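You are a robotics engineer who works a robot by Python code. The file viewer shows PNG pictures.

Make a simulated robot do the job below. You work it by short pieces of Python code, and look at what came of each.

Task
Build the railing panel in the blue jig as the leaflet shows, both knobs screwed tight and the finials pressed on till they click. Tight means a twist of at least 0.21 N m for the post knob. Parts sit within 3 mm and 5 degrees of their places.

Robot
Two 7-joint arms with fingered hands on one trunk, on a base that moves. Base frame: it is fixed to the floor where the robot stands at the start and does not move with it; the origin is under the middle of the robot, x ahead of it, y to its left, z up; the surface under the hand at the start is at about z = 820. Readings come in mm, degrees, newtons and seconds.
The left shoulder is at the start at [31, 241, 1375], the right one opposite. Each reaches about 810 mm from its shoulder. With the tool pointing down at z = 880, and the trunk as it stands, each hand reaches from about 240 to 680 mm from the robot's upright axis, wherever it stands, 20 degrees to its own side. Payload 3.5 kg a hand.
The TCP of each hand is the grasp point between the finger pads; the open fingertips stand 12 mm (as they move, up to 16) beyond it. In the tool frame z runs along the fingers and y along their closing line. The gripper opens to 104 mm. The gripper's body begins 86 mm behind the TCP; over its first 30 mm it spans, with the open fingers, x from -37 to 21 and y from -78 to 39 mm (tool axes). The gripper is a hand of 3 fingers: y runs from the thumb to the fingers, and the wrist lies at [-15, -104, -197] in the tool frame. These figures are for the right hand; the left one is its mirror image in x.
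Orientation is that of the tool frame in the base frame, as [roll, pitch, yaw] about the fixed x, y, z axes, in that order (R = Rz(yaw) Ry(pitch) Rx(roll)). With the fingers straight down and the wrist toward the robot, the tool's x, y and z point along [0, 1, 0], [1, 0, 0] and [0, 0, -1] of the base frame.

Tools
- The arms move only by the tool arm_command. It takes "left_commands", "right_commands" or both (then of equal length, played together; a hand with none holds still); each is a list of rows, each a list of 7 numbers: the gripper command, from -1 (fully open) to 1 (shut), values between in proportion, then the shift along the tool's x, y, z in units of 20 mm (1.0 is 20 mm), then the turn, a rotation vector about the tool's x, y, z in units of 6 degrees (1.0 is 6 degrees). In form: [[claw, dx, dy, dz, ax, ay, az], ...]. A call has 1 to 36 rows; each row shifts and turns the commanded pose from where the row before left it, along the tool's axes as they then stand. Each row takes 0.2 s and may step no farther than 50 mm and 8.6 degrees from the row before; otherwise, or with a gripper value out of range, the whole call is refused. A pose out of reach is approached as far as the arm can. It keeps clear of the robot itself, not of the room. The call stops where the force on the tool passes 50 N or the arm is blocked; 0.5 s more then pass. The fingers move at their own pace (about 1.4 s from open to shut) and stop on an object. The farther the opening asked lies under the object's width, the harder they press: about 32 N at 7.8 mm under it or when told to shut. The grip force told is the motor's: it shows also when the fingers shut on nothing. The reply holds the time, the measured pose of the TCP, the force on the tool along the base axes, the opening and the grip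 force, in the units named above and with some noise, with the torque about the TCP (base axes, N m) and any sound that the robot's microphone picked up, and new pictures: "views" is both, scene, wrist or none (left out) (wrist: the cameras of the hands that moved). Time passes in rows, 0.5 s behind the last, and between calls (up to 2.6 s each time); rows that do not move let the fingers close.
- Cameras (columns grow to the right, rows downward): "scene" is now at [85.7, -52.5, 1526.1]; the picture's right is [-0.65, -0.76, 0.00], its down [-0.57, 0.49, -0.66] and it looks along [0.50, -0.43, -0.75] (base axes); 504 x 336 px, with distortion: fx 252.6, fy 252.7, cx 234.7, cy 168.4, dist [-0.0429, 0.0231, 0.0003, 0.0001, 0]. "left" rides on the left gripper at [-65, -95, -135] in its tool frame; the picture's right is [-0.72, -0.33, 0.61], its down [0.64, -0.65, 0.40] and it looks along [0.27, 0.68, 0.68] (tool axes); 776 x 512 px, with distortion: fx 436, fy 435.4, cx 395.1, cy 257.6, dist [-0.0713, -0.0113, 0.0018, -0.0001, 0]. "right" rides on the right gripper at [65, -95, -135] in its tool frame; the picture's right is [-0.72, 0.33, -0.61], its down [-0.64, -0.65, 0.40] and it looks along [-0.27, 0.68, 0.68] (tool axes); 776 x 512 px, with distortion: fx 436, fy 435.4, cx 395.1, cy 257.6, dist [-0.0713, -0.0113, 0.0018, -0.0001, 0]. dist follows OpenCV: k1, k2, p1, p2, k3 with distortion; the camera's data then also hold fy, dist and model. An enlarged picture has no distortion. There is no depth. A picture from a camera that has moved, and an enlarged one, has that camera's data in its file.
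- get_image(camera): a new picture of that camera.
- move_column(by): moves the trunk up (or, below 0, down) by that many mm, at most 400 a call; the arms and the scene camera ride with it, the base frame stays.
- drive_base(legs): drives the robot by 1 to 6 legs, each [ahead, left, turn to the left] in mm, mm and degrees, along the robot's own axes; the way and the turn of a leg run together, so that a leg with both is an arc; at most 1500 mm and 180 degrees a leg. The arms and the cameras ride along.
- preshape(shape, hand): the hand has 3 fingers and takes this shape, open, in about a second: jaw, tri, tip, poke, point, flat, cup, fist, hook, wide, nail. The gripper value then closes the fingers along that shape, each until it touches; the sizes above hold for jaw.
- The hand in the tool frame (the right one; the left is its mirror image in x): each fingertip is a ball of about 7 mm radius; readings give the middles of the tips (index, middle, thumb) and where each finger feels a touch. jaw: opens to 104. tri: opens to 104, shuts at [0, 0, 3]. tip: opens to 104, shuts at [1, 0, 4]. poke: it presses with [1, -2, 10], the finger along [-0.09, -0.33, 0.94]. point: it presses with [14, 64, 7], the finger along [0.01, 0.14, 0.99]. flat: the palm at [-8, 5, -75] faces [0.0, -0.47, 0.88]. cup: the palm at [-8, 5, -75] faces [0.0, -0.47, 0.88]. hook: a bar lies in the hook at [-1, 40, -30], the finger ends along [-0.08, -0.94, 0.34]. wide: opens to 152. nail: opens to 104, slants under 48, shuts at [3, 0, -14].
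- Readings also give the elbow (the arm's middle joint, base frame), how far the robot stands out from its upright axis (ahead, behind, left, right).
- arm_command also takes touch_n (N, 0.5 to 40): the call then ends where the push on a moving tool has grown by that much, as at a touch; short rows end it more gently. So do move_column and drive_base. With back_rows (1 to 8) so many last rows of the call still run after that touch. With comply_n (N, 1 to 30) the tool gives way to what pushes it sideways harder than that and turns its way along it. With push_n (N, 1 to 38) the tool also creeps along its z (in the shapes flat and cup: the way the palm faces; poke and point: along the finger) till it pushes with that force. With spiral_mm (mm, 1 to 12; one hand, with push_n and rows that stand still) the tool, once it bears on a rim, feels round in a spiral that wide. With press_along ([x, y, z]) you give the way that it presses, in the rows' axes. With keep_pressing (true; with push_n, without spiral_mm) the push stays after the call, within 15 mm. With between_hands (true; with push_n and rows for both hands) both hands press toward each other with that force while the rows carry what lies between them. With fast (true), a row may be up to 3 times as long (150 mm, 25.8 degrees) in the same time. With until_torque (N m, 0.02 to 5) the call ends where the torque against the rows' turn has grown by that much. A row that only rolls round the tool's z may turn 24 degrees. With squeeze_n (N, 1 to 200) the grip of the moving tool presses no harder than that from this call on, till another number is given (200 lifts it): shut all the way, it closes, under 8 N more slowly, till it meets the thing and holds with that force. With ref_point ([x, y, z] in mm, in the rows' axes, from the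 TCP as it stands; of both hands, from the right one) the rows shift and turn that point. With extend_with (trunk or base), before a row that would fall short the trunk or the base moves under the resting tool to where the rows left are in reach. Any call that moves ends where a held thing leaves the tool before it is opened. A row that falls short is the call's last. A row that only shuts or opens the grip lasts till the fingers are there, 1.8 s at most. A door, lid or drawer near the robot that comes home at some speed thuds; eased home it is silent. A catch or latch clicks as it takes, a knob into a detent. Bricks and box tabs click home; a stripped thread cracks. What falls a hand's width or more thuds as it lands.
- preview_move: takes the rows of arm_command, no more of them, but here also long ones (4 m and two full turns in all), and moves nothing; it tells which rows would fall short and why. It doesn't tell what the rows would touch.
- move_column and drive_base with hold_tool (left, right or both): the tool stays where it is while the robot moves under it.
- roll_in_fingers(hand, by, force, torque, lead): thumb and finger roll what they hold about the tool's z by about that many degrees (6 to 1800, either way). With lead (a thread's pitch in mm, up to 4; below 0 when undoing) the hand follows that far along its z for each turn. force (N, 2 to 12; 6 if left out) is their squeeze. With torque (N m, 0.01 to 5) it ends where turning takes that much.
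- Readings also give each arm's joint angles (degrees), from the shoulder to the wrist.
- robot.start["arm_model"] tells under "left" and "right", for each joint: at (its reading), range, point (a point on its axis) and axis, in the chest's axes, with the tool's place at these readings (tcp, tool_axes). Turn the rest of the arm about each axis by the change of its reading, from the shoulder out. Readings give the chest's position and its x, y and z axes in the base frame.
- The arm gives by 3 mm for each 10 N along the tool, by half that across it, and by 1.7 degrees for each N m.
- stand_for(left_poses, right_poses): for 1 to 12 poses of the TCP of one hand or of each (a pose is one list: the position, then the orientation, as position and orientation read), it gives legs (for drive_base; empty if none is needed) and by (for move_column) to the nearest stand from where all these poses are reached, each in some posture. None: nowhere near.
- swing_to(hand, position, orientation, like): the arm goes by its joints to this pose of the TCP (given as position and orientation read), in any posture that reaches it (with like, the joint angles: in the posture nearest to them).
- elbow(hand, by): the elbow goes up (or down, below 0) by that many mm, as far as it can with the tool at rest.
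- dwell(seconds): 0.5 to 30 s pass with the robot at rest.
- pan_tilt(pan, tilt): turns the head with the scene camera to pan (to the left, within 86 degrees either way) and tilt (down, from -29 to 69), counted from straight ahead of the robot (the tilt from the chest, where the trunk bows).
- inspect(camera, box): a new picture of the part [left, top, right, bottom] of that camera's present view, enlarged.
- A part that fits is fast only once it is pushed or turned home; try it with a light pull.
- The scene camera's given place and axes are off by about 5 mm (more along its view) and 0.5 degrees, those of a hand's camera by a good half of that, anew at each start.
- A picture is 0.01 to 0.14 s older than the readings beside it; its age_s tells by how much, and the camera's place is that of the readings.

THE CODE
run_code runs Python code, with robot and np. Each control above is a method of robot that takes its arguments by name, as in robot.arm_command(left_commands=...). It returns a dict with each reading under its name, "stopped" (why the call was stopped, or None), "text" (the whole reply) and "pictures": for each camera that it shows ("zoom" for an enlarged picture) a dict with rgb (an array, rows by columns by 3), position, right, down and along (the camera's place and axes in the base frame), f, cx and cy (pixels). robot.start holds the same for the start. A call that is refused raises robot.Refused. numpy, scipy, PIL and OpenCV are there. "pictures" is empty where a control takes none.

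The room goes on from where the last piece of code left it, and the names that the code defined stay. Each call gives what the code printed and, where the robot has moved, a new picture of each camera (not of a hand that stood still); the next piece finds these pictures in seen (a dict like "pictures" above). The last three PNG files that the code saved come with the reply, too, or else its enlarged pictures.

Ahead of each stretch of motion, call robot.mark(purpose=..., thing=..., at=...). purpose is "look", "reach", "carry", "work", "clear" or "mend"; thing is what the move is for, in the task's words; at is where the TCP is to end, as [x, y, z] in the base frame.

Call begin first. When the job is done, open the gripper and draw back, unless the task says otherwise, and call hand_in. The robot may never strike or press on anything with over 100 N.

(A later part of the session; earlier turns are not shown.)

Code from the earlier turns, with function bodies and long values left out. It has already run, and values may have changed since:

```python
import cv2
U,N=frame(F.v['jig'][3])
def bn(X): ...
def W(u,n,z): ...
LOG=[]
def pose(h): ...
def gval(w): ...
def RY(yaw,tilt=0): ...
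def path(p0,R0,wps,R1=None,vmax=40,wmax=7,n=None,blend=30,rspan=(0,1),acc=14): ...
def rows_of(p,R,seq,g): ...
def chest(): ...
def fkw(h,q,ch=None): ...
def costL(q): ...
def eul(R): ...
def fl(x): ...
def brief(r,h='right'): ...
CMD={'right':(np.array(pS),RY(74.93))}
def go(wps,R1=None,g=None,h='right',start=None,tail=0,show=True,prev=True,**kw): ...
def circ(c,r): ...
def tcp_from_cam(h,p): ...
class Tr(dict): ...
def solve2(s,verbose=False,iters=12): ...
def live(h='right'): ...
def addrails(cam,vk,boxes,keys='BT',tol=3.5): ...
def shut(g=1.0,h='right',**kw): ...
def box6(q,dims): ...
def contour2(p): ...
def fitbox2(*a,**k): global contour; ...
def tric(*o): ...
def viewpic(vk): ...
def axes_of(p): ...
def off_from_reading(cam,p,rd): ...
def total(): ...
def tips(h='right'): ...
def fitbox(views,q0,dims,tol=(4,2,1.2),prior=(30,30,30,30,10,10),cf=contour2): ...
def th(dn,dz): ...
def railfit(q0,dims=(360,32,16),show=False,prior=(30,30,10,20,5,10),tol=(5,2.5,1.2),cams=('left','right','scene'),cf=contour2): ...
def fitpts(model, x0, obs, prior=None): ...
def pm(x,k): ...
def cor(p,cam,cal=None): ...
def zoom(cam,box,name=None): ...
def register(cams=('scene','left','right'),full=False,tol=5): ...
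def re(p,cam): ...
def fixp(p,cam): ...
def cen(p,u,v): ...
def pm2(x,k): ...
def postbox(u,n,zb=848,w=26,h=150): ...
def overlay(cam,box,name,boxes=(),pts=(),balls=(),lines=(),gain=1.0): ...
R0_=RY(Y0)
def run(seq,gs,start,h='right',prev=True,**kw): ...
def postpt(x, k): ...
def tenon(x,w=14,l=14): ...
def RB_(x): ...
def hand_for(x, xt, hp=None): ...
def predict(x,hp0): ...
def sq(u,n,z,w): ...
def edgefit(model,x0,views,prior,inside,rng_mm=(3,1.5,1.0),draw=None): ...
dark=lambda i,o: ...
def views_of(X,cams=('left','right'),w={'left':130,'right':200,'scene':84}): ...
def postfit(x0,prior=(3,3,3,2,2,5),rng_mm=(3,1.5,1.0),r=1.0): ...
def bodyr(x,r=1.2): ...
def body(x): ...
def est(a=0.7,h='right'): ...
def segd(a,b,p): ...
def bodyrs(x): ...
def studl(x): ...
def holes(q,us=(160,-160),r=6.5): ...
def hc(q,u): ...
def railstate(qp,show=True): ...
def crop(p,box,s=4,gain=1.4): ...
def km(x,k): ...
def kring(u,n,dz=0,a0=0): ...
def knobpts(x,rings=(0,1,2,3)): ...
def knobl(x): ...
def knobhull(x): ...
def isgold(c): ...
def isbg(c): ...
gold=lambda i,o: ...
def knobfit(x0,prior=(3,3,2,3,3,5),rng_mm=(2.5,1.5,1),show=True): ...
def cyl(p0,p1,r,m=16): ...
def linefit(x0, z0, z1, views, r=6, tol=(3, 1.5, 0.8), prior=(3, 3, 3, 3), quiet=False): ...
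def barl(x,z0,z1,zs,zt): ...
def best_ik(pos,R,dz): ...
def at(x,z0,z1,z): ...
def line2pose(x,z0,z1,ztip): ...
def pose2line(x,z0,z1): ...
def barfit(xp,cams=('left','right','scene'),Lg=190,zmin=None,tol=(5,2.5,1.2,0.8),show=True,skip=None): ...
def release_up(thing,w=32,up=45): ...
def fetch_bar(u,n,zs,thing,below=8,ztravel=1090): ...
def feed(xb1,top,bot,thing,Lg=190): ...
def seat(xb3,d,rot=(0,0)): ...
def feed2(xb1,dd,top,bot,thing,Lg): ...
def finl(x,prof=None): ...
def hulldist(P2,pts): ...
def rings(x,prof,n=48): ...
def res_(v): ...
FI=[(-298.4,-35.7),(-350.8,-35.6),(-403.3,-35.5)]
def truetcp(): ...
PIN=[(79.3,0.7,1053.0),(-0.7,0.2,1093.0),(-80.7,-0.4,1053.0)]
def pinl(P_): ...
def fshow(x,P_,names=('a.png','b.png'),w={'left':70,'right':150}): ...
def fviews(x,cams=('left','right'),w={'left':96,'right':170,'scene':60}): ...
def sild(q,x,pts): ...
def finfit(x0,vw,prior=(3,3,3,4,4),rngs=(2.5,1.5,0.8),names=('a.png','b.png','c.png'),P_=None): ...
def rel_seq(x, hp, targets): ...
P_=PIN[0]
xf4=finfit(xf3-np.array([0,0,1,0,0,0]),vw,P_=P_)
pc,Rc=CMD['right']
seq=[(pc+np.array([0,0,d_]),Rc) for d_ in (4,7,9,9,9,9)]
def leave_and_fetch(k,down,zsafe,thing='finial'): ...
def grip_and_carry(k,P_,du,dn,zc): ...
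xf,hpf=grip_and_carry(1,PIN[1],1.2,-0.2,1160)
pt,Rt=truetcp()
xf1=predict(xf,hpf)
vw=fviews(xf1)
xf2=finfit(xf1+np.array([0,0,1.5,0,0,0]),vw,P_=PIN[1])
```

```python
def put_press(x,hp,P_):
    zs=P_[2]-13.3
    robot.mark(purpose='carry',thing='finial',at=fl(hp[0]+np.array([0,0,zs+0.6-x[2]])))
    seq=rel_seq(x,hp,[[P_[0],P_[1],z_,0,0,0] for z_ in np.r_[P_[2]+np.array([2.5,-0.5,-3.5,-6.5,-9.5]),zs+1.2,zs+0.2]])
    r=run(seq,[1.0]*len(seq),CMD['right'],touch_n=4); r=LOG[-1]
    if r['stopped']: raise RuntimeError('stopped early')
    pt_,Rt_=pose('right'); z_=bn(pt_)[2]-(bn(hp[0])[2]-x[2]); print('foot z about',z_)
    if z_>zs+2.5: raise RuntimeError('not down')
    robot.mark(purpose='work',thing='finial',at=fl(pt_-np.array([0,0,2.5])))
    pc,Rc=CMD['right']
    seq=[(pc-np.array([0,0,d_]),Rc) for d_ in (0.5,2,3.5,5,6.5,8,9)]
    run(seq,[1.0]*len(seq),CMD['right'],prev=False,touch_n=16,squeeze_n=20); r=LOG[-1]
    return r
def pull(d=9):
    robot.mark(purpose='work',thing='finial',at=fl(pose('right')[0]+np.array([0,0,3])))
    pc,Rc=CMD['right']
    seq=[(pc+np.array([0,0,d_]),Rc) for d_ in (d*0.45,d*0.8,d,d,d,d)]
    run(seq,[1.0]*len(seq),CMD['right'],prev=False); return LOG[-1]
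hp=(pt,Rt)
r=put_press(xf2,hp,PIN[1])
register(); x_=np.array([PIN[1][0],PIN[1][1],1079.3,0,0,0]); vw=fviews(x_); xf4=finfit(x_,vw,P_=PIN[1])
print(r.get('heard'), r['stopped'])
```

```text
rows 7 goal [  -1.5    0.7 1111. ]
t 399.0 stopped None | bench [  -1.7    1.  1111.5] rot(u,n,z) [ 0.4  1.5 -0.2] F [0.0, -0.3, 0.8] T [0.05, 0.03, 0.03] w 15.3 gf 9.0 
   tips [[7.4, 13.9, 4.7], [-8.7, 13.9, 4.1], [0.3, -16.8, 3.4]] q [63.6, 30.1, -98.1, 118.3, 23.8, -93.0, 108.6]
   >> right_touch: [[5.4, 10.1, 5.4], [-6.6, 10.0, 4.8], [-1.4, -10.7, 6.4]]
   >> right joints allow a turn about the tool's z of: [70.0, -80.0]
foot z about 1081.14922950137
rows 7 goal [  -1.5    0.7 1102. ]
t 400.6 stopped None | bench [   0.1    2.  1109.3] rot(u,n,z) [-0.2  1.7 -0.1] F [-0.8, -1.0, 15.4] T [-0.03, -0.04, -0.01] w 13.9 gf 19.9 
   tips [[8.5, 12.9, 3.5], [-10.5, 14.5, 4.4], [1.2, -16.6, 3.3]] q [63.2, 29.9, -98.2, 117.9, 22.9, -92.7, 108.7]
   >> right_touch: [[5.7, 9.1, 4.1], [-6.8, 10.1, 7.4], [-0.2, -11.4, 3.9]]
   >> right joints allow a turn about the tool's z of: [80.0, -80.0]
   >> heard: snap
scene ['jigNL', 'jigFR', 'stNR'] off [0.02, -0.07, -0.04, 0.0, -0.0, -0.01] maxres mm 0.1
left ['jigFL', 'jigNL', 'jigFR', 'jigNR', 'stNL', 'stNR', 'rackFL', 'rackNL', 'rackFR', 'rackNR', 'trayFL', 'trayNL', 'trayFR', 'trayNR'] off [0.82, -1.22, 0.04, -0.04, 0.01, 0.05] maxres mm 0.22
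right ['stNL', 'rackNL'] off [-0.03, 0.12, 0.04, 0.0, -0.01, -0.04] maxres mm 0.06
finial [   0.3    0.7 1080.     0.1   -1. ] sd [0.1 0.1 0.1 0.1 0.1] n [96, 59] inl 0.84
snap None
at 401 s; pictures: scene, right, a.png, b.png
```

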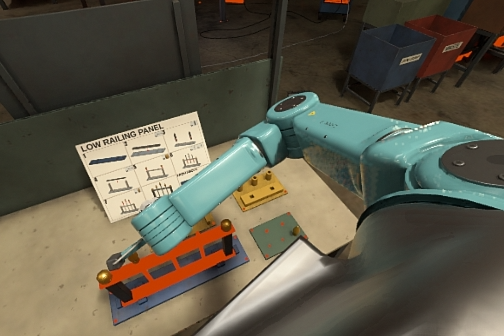

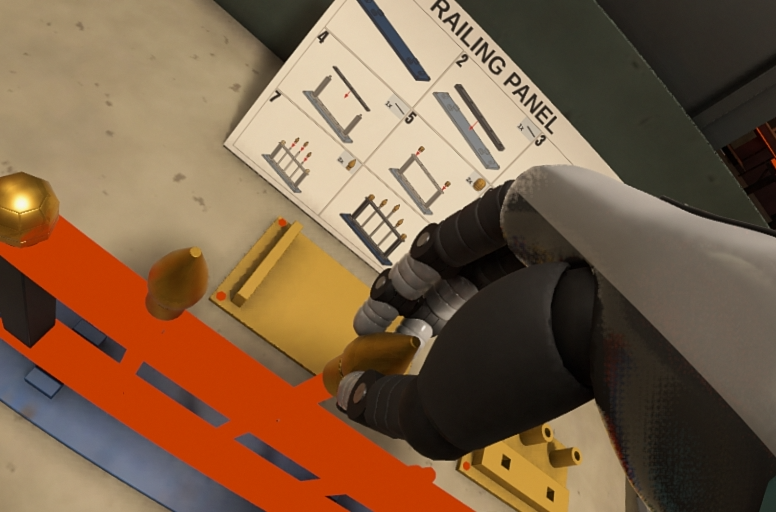

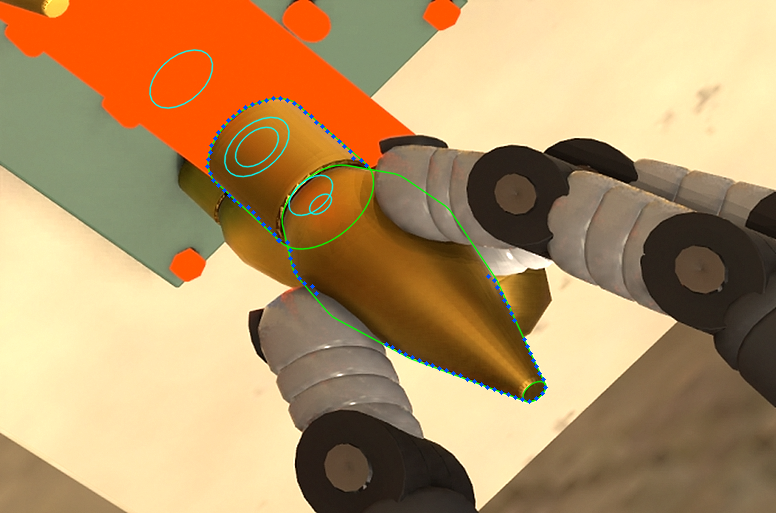

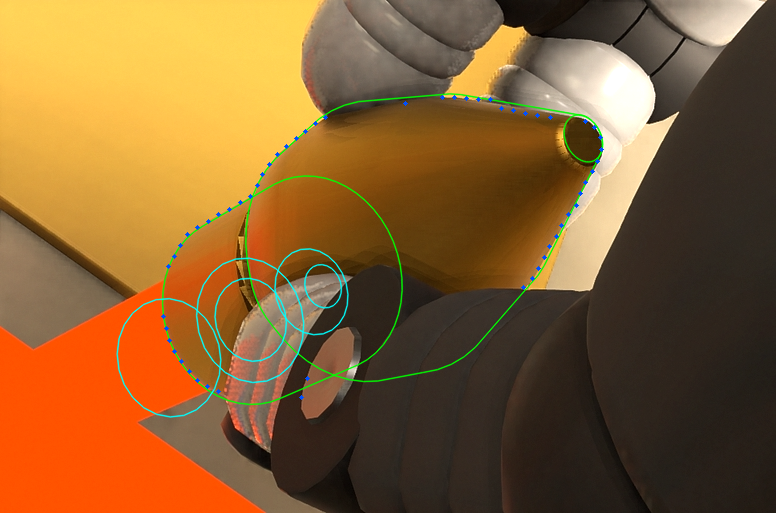

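```python
r=pull(10.3)
mf=r['right_mean force'][2]
if mf>-1.8: raise RuntimeError('pull: look first')
FI[2]=(-403.2+1.4,-35.4)
r=leave_and_fetch(2,2.8,1166)
FI[2]=(-403.2,-35.4)
register(); pt,Rt=truetcp(); print(bn(pt))
vw=fviews([FI[2][0],FI[2][1],829.6],cams=('right','left'),w={'left':50,'right':170})
xf=finfit([FI[2][0],FI[2][1],829.6,0,0,0],vw,prior=(1,1,0.2,0.3,0.3))
```

```text
rows 6 goal [  -1.5    0.7 1112.3]
t 401.9 stopped None | bench [  -1.3    2.  1110.7] rot(u,n,z) [ 0.4  1.5 -0.1] F [-0.6, 0.0, -2.3] T [0.03, -0.01, 0.01] w 12.7 gf 20.2 
   tips [[9.9, 12.4, 3.6], [-10.5, 14.5, 4.4], [-1.7, -15.1, 3.6]] q [63.3, 30.1, -97.8, 118.3, 23.6, -93.2, 108.4]
   >> right_mean force: [0.31, 0.04, -2.86]
   >> right_touch: [[6.5, 9.4, 4.8], [-7.3, 10.5, 6.8], [-1.3, -11.5, 3.6]]
   >> right joints allow a turn about the tool's z of: [70.0, -80.0]
rows 5 goal [  -1.5    0.7 1114.5]
t 404.2 stopped None | bench [  -1.7    1.8 1113.5] rot(u,n,z) [ 0.4  1.5 -0.1] F [0.0, 0.1, 0.0] T [-0.01, -0.01, 0.0] w 37.3 gf 0.1 
   tips [[8.8, 26.2, 4.4], [-8.3, 25.6, 3.5], [-0.2, -26.4, 3.3]] q [63.4, 30.3, -97.5, 118.8, 23.8, -93.5, 108.2]
   >> right joints allow a turn about the tool's z of: [70.0, -80.0]
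rows 21 goal [-402.7  -34.5  859.6]
t 408.8 stopped None | bench [-401.8  -33.9  858.2] rot(u,n,z) [-0.2 -0.  -0.1] F [-0.3, -0.1, -0.1] T [0.0, 0.02, 0.0] w 37.3 gf 0.1 
   tips [[8.8, 26.2, 4.4], [-8.3, 25.6, 3.5], [-0.2, -26.4, 3.3]] q [30.4, 60.2, -112.5, 73.2, -44.5, -34.3, 157.3]
   >> right joints allow a turn about the tool's z of: [160.0, -20.0]
scene ['jigNL', 'jigFR', 'stNL', 'stNR'] off [0.04, -0.04, -0.08, 0.0, 0.0, 0.01] maxres mm 0.13
left ['jigFL', 'jigNL', 'jigFR', 'jigNR', 'stNL', 'stNR', 'rackFL', 'rackNL', 'rackFR', 'rackNR', 'trayFL', 'trayNL', 'trayFR', 'trayNR'] off [1.08, -0.49, -0.01, -0.11, 0.08, 0.02] maxres mm 0.59
right ['rackNL', 'rackFR', 'trayFL', 'trayNL'] off [0.12, 0.69, -0.42, 0.06, 0.02, -0.06] maxres mm 0.2
[-402.2  -34.5  858.4]
finial [-401.8  -35.4  829.7   -1.2    0.1] sd [0.2 0.1 0.1 0.2 0.2] n [54, 30] inl 0.66
at 409 s; pictures: scene, right, a.png, b.png
```

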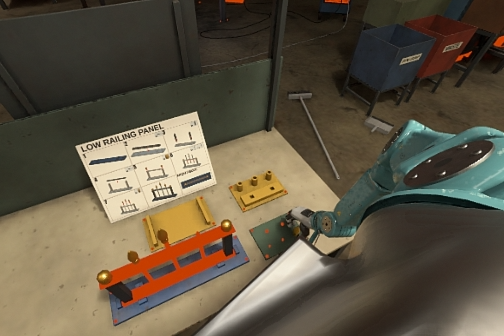

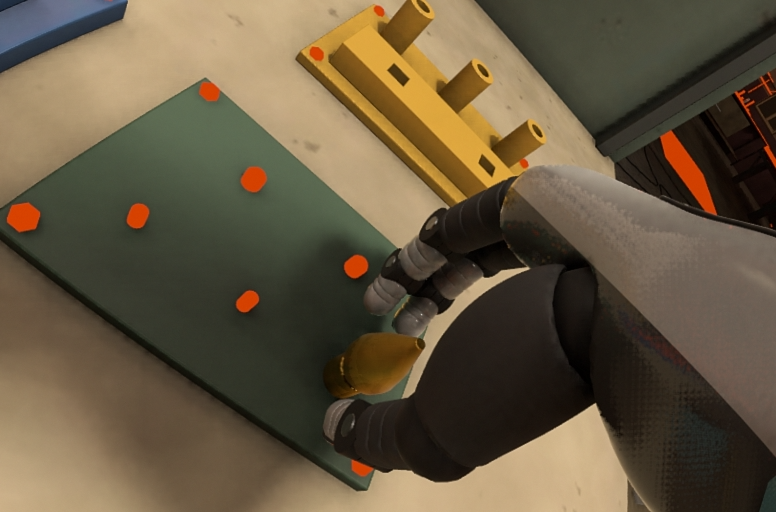

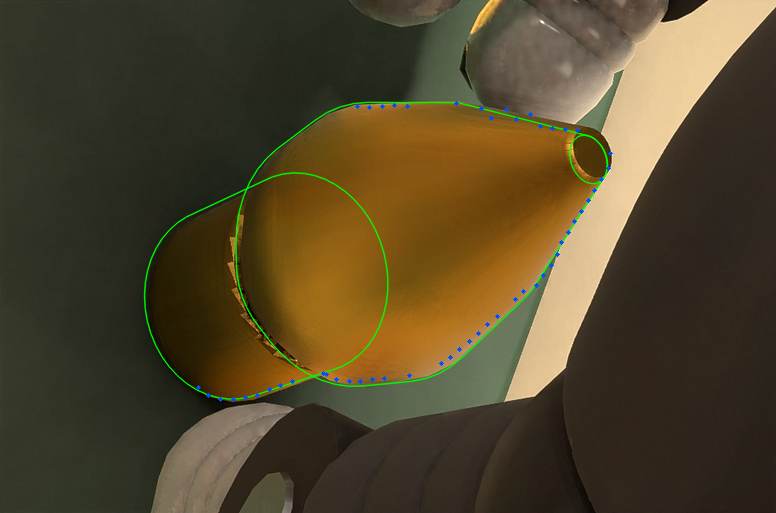

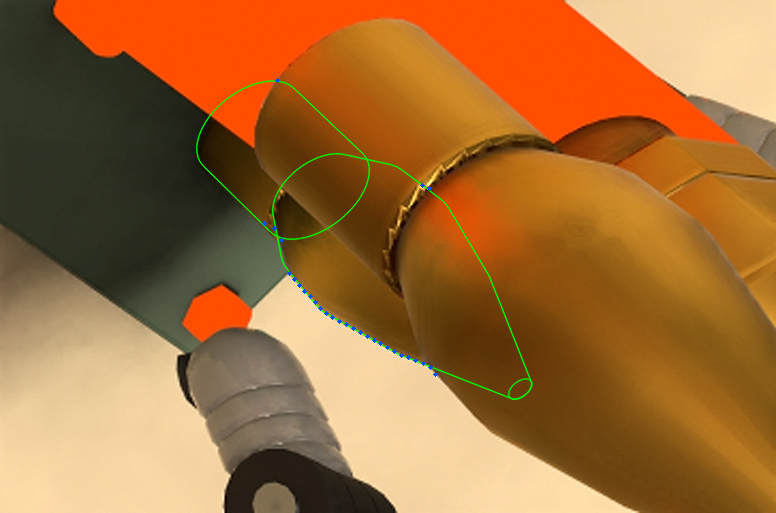

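```python
FI[2]=(-402.5,-35.2)
def grip_and_carry(k,P_,zc):
    r=shut(1.0,squeeze_n=9); r=LOG[-1]
    t=[x for x in r.get('right_touch',[]) if x]
    if len(t)<3 or not 13<r['right_width']<24: raise RuntimeError('check grip')
    register(cams=('right',)); pt,Rt=truetcp()
    xf=np.array([FI[k][0],FI[k][1],829.6,0,0,0]); hpf=(pt,Rt); off=bn(pt)-xf[:3]; print('tcp - foot',off)
    c=bn(CMD['right'][0]); tg=np.array(P_)+off+[0,0,6.5]
    robot.mark(purpose='carry',thing='finial',at=fl(W(tg[0],tg[1],tg[2]-20)))
    seq=[(CMD['right'][0]+np.array([0,0,d_]),CMD['right'][1]) for d_ in (4,11,22)]
    seq+=path(seq[-1][0],R0_,[W(c[0],c[1],zc-80),W(-250,-16,zc),W(tg[0],tg[1],zc),W(*tg)],R0_,vmax=38,acc=9,blend=30)
    run(seq+[seq[-1]],[1.0]*(len(seq)+1),CMD['right'])
    return xf,hpf
xf,hpf=grip_and_carry(2,PIN[2],1122)
register(); pt,Rt=truetcp(); print(bn(pt)); xf1=predict(xf,hpf); print(xf1)
vw=fviews(xf1); xf2=finfit(xf1+np.array([0,0,0.5,0,0,0]),vw,P_=PIN[2])
```

```text
t 410.2 stopped None | bench [-401.8  -33.9  858.2] rot(u,n,z) [-0.2 -0.1 -0.1] F [-0.7, -0.1, -0.1] T [0.01, 0.01, -0.02] w 16.5 gf 6.9 
   tips [[9.5, 12.5, 4.2], [-9.5, 14.3, 4.0], [-0.1, -17.1, 3.2]] q [30.4, 60.2, -112.6, 73.2, -44.5, -34.3, 157.2]
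   >> right_mean force: [-0.1, 0.13, 0.1]
   >> right_touch: [[5.7, 8.1, 4.0], [-6.1, 9.4, 3.5], [-0.4, -11.3, 3.5]]
   >> right joints allow a turn about the tool's z of: [160.0, -20.0]
right ['rackNL', 'rackFR', 'trayFL', 'trayNL', 'trayNR'] off [0.48, 0.74, -0.61, 0.05, -0.0, -0.08] maxres mm 0.14
tcp - foot [ 0.1  0.6 29.1]
rows 22 goal [ -80.6    0.2 1088.6]
t 414.7 stopped None | bench [ -80.4   -0.2 1089.1] rot(u,n,z) [-0.2 -0.1 -0.1] F [-0.8, -0.2, -1.2] T [-0.04, -0.01, -0.01] w 15.2 gf 9.4 
   tips [[9.0, 11.4, 4.1], [-7.7, 14.8, 3.5], [-0.1, -17.1, 3.2]] q [55.9, 44.3, -96.2, 124.8, 15.5, -88.6, 103.7]
   >> right_touch: [[5.7, 8.2, 4.7], [-5.7, 10.7, 3.5], [-0.4, -11.5, 4.4]]
   >> right joints allow a turn about the tool's z of: [80.0, -80.0]
scene ['jigNL', 'jigFR', 'stNL'] off [0.07, -0.08, -0.15, 0.01, 0.0, -0.0] maxres mm 0.05
left ['jigFL', 'jigNL', 'jigFR', 'jigNR', 'stNL', 'stNR', 'rackFL', 'rackNL', 'rackFR', 'rackNR', 'trayFL', 'trayNL', 'trayFR', 'trayNR'] off [1.06, -0.26, 0.07, -0.08, 0.08, 0.03] maxres mm 0.22
right ['stNL', 'rackNR'] off [-0.34, 0.16, 0.39, 0.02, -0.06, -0.02] maxres mm 0.06
[ -80.3   -0.2 1088.5]
[ -80.5   -0.9 1060.     0.     0.    -0.1]
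finial [ -80.1   -0.8 1059.5   -2.5    1. ] sd [0.1 0.1 0.1 0.1 0.1] n [67, 61] inl 0.81
at 415 s; pictures: scene, right, a.png, b.png
```

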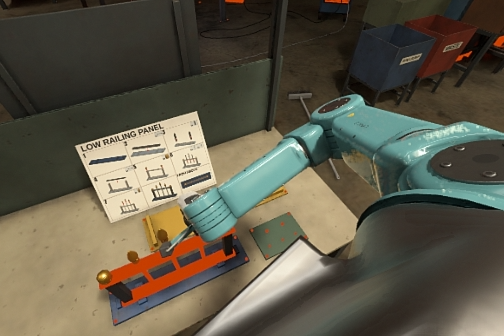

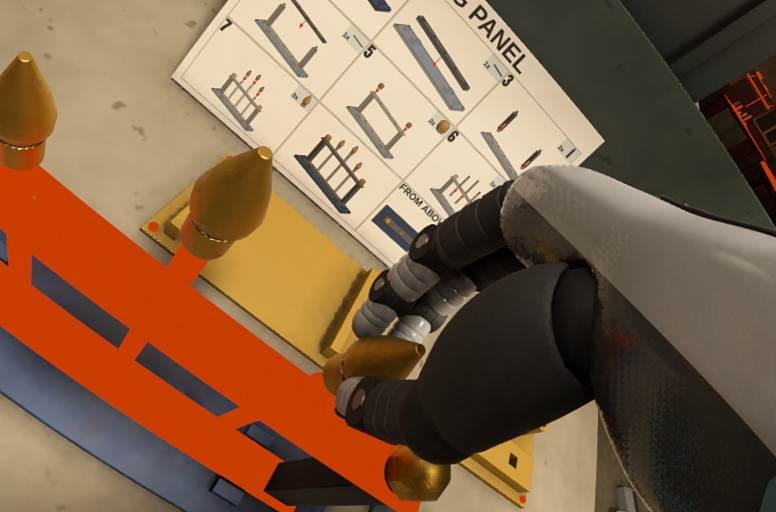

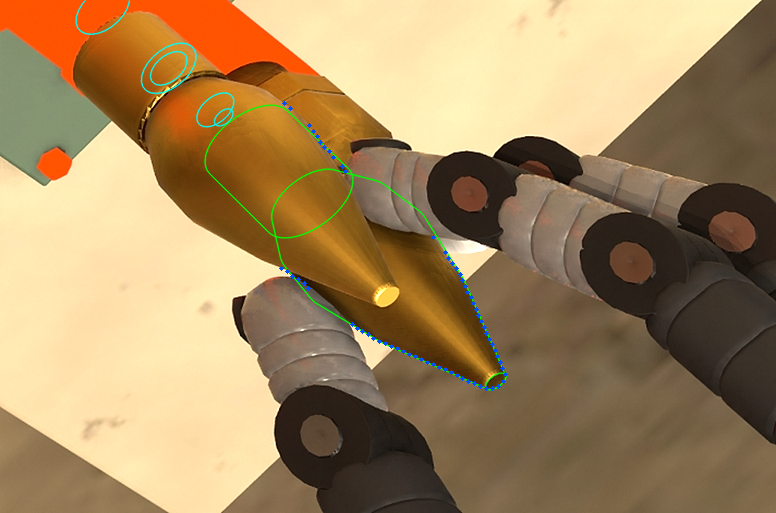

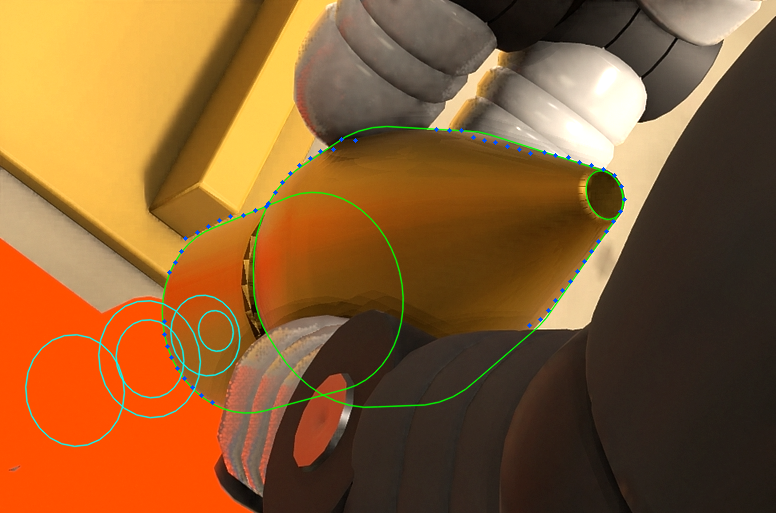

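```python
vw=fviews(xf1)
cam,q,im=vw[0]; im2=im.copy()
poly=np.array([(60,60),(140,0),(240,60),(320,75),(400,135),(365,190),(385,240),(405,295),(385,313),(330,296),(275,275),(190,230),(140,160)],np.int32)
cv2.fillPoly(im2,[poly],(100,100,100))
xf2b=finfit(xf1,[(cam,q,im2),vw[1]],P_=PIN[2])
```

```text
finial [ -80.1   -0.8 1059.5   -2.5    1. ] sd [0.1 0.1 0.1 0.1 0.1] n [49, 59] inl 0.89
at 415 s; pictures: a.png, b.png
```

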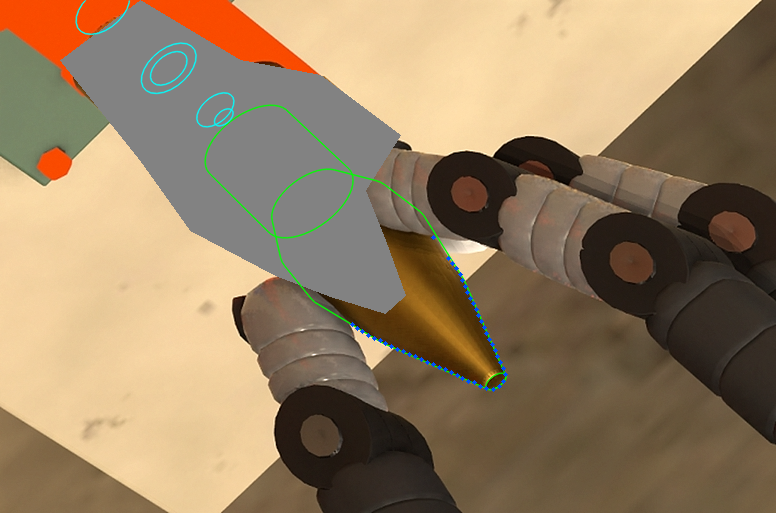

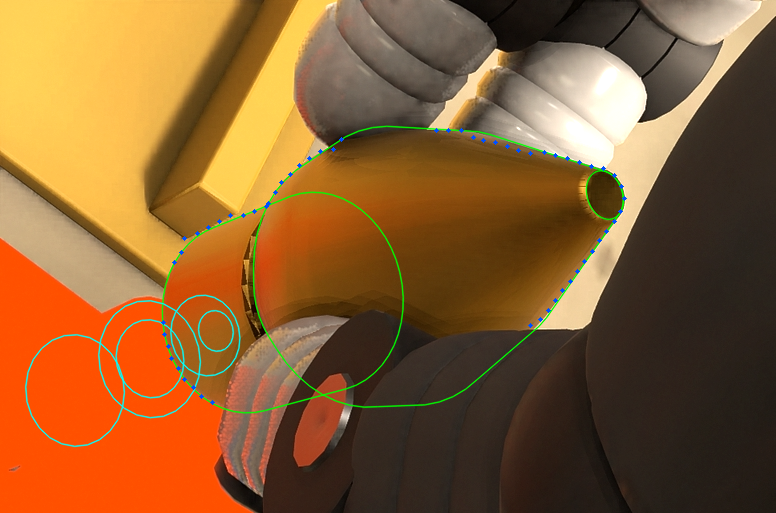

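```python
hp=(pt,Rt)
r=put_press(xf2b,hp,PIN[2])
print(r.get('heard'), r['stopped'])
register(); x_=np.array([PIN[2][0],PIN[2][1],1039.6,0,0,0]); vw=fviews(x_); xf4=finfit(x_,vw,P_=PIN[2])
```

```text
rows 7 goal [ -80.7    1.9 1068.9]
t 416.4 stopped None | bench [ -78.2    2.  1069.2] rot(u,n,z) [ 2.1 -0.9 -0.1] F [0.2, 0.2, 2.3] T [-0.01, 0.03, 0.02] w 15.3 gf 9.2 
   tips [[9.0, 11.4, 4.1], [-8.0, 14.2, 3.5], [-0.1, -17.1, 3.2]] q [54.7, 43.1, -96.0, 120.5, 16.9, -85.7, 102.4]
   >> right_touch: [[6.0, 8.0, 4.6], [-5.9, 11.0, 2.9], [-0.4, -12.1, 4.3]]
   >> right joints allow a turn about the tool's z of: [80.0, -80.0]
foot z about 1040.2662990320964
rows 7 goal [ -80.7    1.9 1059.9]
t 418.1 stopped None | bench [ -77.1    2.5 1065.3] rot(u,n,z) [ 2.2 -0.9 -0. ] F [-0.6, 0.2, 14.4] T [-0.08, 0.0, 0.0] w 14.0 gf 20.2 
   tips [[8.5, 9.3, 2.6], [-9.4, 14.5, 4.5], [-0.9, -16.6, 2.7]] q [54.4, 42.9, -95.8, 119.7, 16.9, -85.1, 102.1]
   >> right_touch: [[6.3, 8.4, 2.5], [-8.3, 10.8, 3.3], [-1.7, -12.0, 1.7]]
   >> right joints allow a turn about the tool's z of: [80.0, -80.0]
   >> heard: snap
snap None
scene ['jigNL', 'jigFR', 'stNL'] off [0.08, -0.04, -0.13, 0.01, 0.0, 0.0] maxres mm 0.07
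left ['jigFL', 'jigNL', 'jigFR', 'jigNR', 'stNL', 'stNR', 'rackFL', 'rackNL', 'rackFR', 'rackNR', 'trayFL', 'trayNL', 'trayFR', 'trayNR'] off [-0.05, -0.4, -0.23, -0.09, 0.04, 0.1] maxres mm 0.23
right ['stNL', 'rackNR'] off [0.79, 0.31, 0.4, -0.07, 0.09, 0.06] maxres mm 0.1
finial [ -79.9    1.2 1039.7   -0.3   -1. ] sd [0.1 0.1 0.1 0.1 0.1] n [50, 48] inl 0.65
at 418 s; pictures: scene, right, a.png, b.png
```

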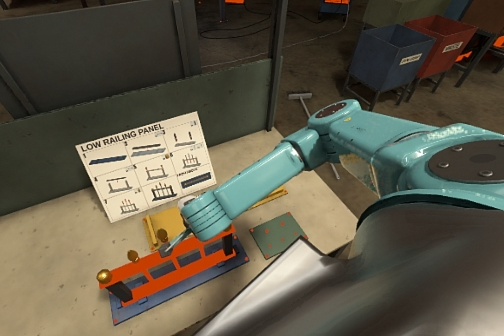

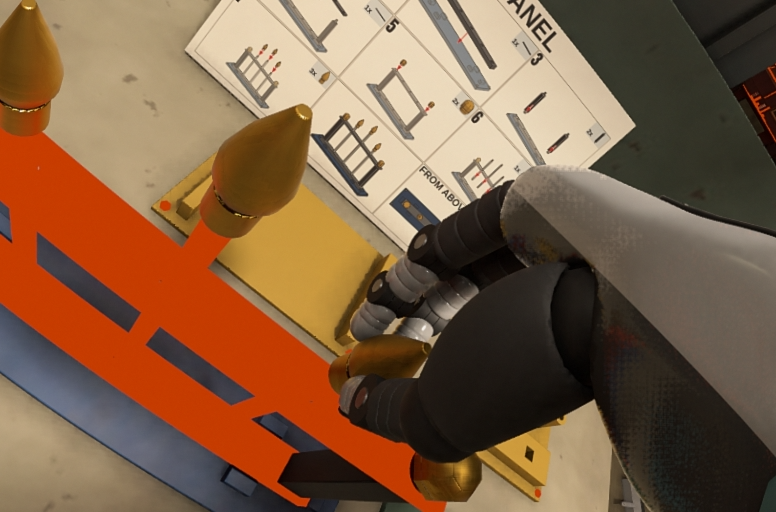

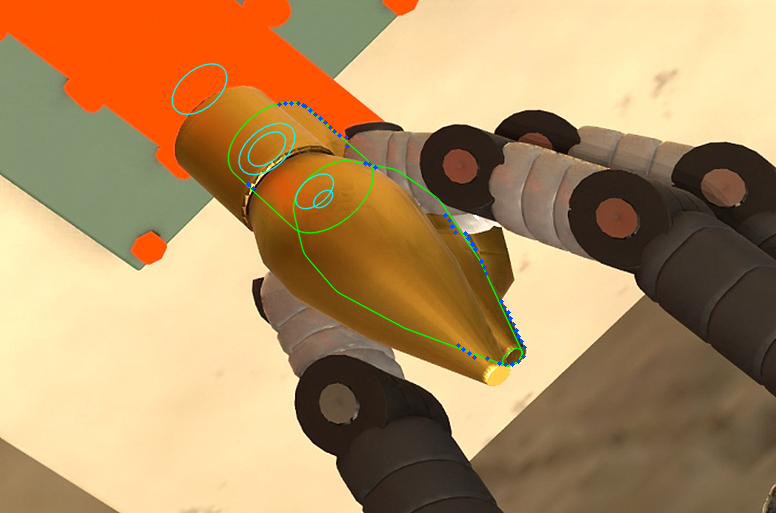

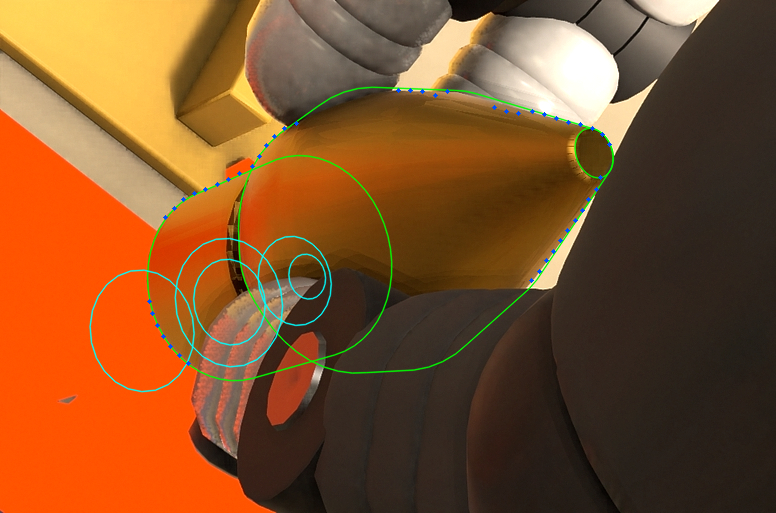

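```python
r=pull(9.2)
mf=r['right_mean force'][2]
if mf>-1.8: raise RuntimeError('pull: look first')
leave_and_fetch(None,2.8,1126)
c=bn(CMD['right'][0])
robot.mark(purpose='clear',thing='finial',at=fl(W(-250,-70,1170)))
r=go([W(c[0],c[1],1135),W(-250,-70,1170)],R0_,g=gval(100),start=CMD['right'],vmax=36,acc=9,blend=25,tail=1)
```

```text
rows 6 goal [ -80.7    1.9 1069.1]
t 419.4 stopped None | bench [ -79.6    1.8 1068. ] rot(u,n,z) [ 2.6 -1.  -0.1] F [1.0, 1.8, -2.1] T [0.0, -0.01, 0.01] w 13.4 gf 20.2 
   tips [[10.0, 11.1, 3.3], [-9.6, 15.4, 4.3], [-1.0, -15.4, 2.7]] q [54.4, 43.1, -95.6, 120.4, 17.4, -85.7, 101.9]
   >> right_mean force: [-0.32, 0.11, -1.88]
   >> right_touch: [[5.8, 7.8, 2.7], [-7.9, 11.0, 3.8], [-1.2, -10.1, 4.1]]
   >> right joints allow a turn about the tool's z of: [80.0, -80.0]
rows 5 goal [ -80.7    1.9 1071.3]
t 422.0 stopped None | bench [ -80.2    2.2 1071.1] rot(u,n,z) [ 2.6 -1.  -0.1] F [0.6, 0.0, 0.1] T [-0.03, -0.03, 0.02] w 39.1 gf 0.2 
   tips [[9.0, 26.3, 3.7], [-9.1, 26.2, 3.5], [0.2, -27.2, 3.9]] q [55.8, 43.3, -96.6, 120.8, 18.0, -85.7, 102.5]
   >> right joints allow a turn about the tool's z of: [80.0, -80.0]
right hand would fall short: row 7, 8, 9, 10 (row 7: joint 4 at its end (1 is at the shoulder); short by 30.0 mm and 0.0 degrees; the last pose is in reach with the trunk moved by 100.0 mm; with extend_with the robot looks for a place from which the rows are in reach)
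right fingertips at the last pose, as now bent (base frame): [[328.0, -387.0, 1165.0], [324.0, -404.0, 1165.0], [275.0, -382.0, 1166.0]]
Traceback (most recent call last):
  File "code142", line 7, in <module>
    r=go([W(c[0],c[1],1135),W(-250,-70,1170)],R0_,g=gval(100),start=CMD['right'],vmax=36,acc=9,blend=25,tail=1)
  File "code26", line 13, in go
    if 'short' in t: print(t); raise RuntimeError('preview')
                               ^^^^^^^^^^^^^^^^^^^^^^^^^^^^^
RuntimeError: preview
at 422 s; pictures: scene, right
```

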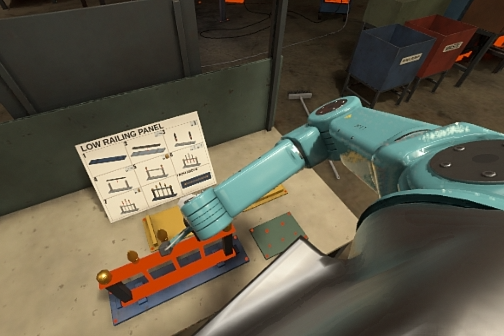

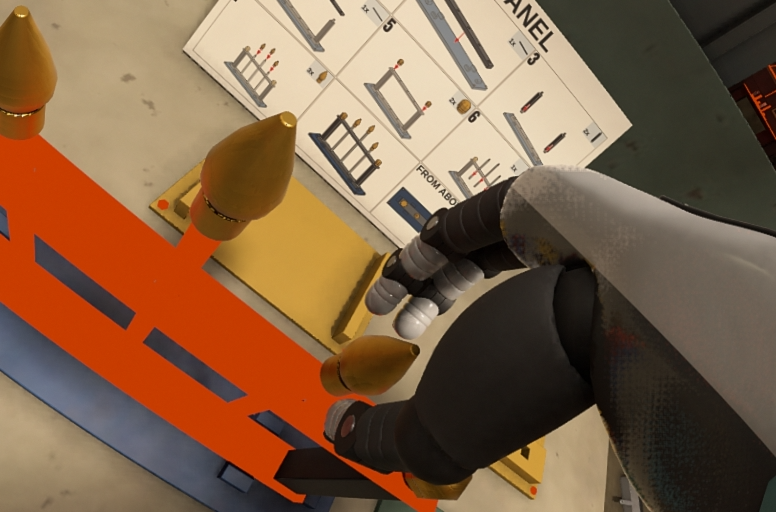

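```python
register()
FIN=[]
for P_ in PIN:
    x_=np.array([P_[0],P_[1],P_[2]-13.4,0,0,0]); 
    try:
        vw=fviews(x_,cams=('left','right')); FIN.append(finfit(x_,vw,P_=P_,prior=(2,2,2,2,2)))
    except Exception as e: print(e)
c=bn(CMD['right'][0])
robot.mark(purpose='clear',thing='finial',at=fl(W(-310,0,1128)))
r=go([W(c[0],c[1],1128),W(-310,0,1128)],R0_,g=lambda i,n=None: gval(100) if False else gval(100),start=CMD['right'],vmax=36,acc=9,blend=18,tail=1) if False else go([W(c[0],c[1],1130),W(-310,0,1130)],R0_,g=gval(100),start=CMD['right'],vmax=36,acc=9,blend=18,tail=1)
```

```text
scene ['jigNL', 'jigFR', 'stNL'] off [0.06, -0.06, -0.16, 0.01, -0.0, -0.0] maxres mm 0.07
left ['jigFL', 'jigNL', 'jigFR', 'jigNR', 'stNL', 'stNR', 'rackFL', 'rackNL', 'rackFR', 'rackNR', 'trayFL', 'trayNL', 'trayFR', 'trayNR'] off [-0.59, -1.44, -0.49, -0.1, 0.07, 0.1] maxres mm 0.19
right ['stNL', 'rackNR'] off [-0.2, 0.73, 0.49, -0.02, -0.03, -0.02] maxres mm 0.08
-65 is not a number from 0 to 776
finial [  -1.    -0.1 1079.6    0.    -0.5] sd [0.1 0.1 0.1 0.1 0.2] n [125, 65] inl 0.82
finial [ -80.8    0.3 1039.2   -0.1   -0.2] sd [0.1 0.  0.1 0.1 0.1] n [69, 75] inl 0.88
rows 13 goal [-310.    0. 1130.]
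t 424.9 stopped None | bench [-309.    -1.7 1128.6] rot(u,n,z) [-0.  -0.1  0.2] F [0.3, -1.2, -0.3] T [-0.03, 0.01, 0.02] w 95.6 gf 0.0 
   tips [[9.5, 56.7, 2.5], [-8.7, 57.9, 3.7], [-0.5, -57.6, 1.7]] q [53.3, 93.7, -94.5, 134.4, 15.6, -50.8, 89.5]
   >> right joints allow a turn about the tool's z of: [100.0, -30.0]
at 425 s; pictures: scene, right, a.png, b.png
```

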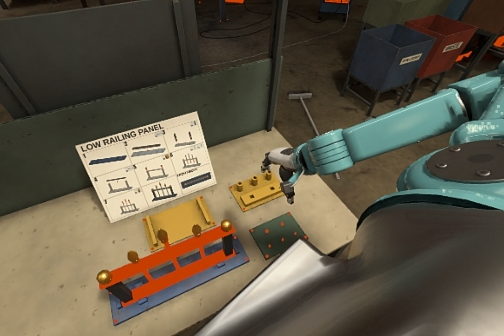

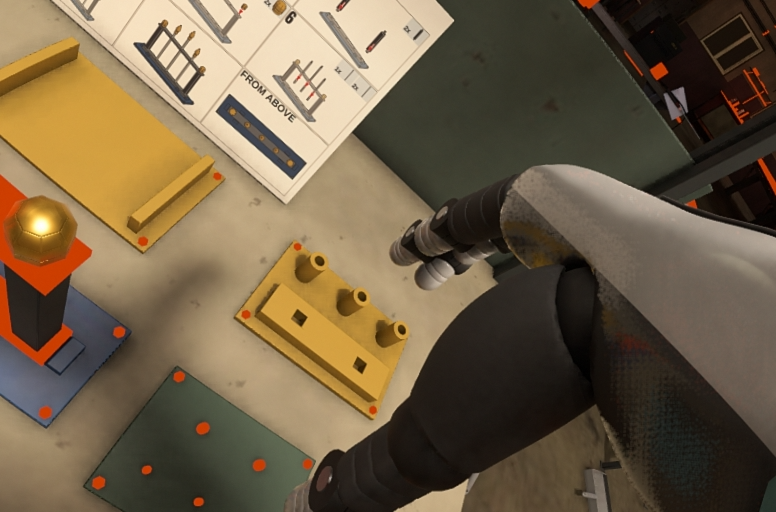

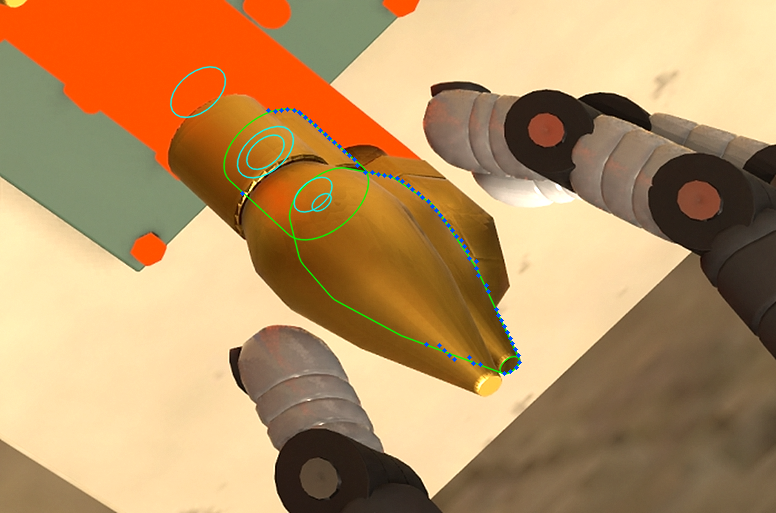

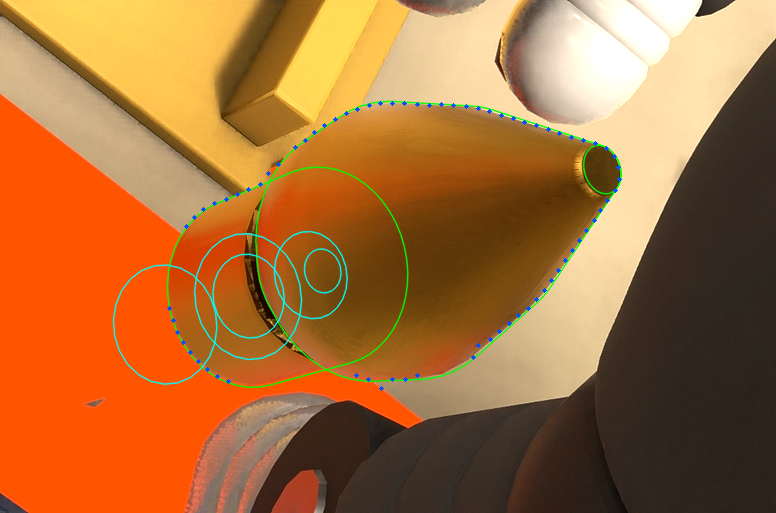

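```python
register()
for P_ in PIN:
    x_=np.array([P_[0],P_[1],P_[2]-13.4,0,0,0])
    vw=fviews(x_,cams=('left','scene'),w={'left':96,'scene':48}); finfit(x_,vw,P_=P_,prior=(2,2,2,2,2),rngs=(2,1.2,0.8),names=('x1.png','x2.png'))
L_=[]
for P_ in PIN: L_+=finl([P_[0],P_[1],P_[2]-13.4,0,0,0],[(0,9.05),(54,1.9)])
try:
    for u_,n_ in ((159.4,0.7),(-160.6,0)):
        kl=knobl(np.array([u_,n_,1008.6,0,0,0])); L_+=list(kl)
except Exception as e: print(e)
for z0,z1,hw in ((833.8,849.8,None),(1000.2,1008.2,None)):
    pass
overlay('scene',[88,205,268,330],'a.png',lines=L_)
zoom('scene',[88,205,268,330],'b.png')
zoom('right',[110,0,400,190],'c.png')
```

```text
scene ['jigNL', 'jigFR', 'stNL', 'stNR'] off [0.07, -0.06, -0.13, 0.0, 0.0, 0.0] maxres mm 0.1
left ['jigFL', 'jigNL', 'jigFR', 'jigNR', 'stNL', 'stNR', 'rackFL', 'rackNL', 'rackFR', 'rackNR', 'trayFL', 'trayNL', 'trayFR', 'trayNR'] off [-0.55, -1.36, -0.51, -0.09, 0.07, 0.1] maxres mm 0.15
right ['jigFR', 'jigNR', 'stNR', 'rackFL', 'rackNL', 'rackNR', 'trayFL', 'trayNL', 'trayFR'] off [0.37, -0.08, 0.01, 0.04, -0.01, -0.09] maxres mm 0.1
finial [  79.1    0.3 1039.5   -0.    -0.4] sd [0.1 0.  0.  0.1 0.1] n [112, 68] inl 0.75
finial [  -1.4    0.  1079.3   -0.2   -0.5] sd [0.1 0.1 0.  0.1 0.2] n [128, 70] inl 0.8
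finial [ -80.     0.4 1039.    -0.2    1. ] sd [0.2 0.1 0.1 0.1 0.4] n [72, 58] inl 0.78
at 425 s; pictures: a.png, b.png, c.png
```

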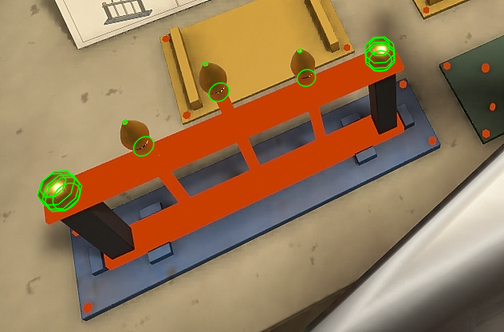

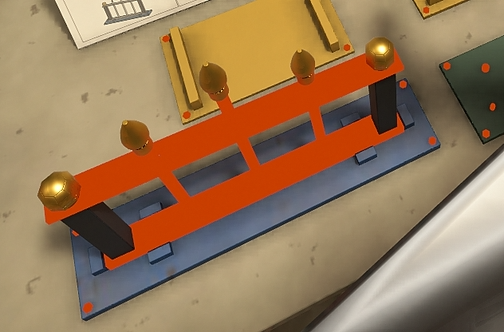

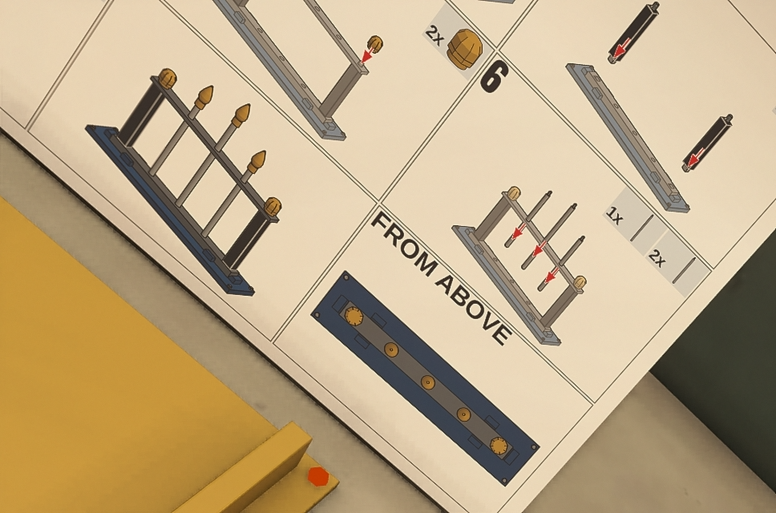

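Request:
hand_in()

```text
Handed in.
```

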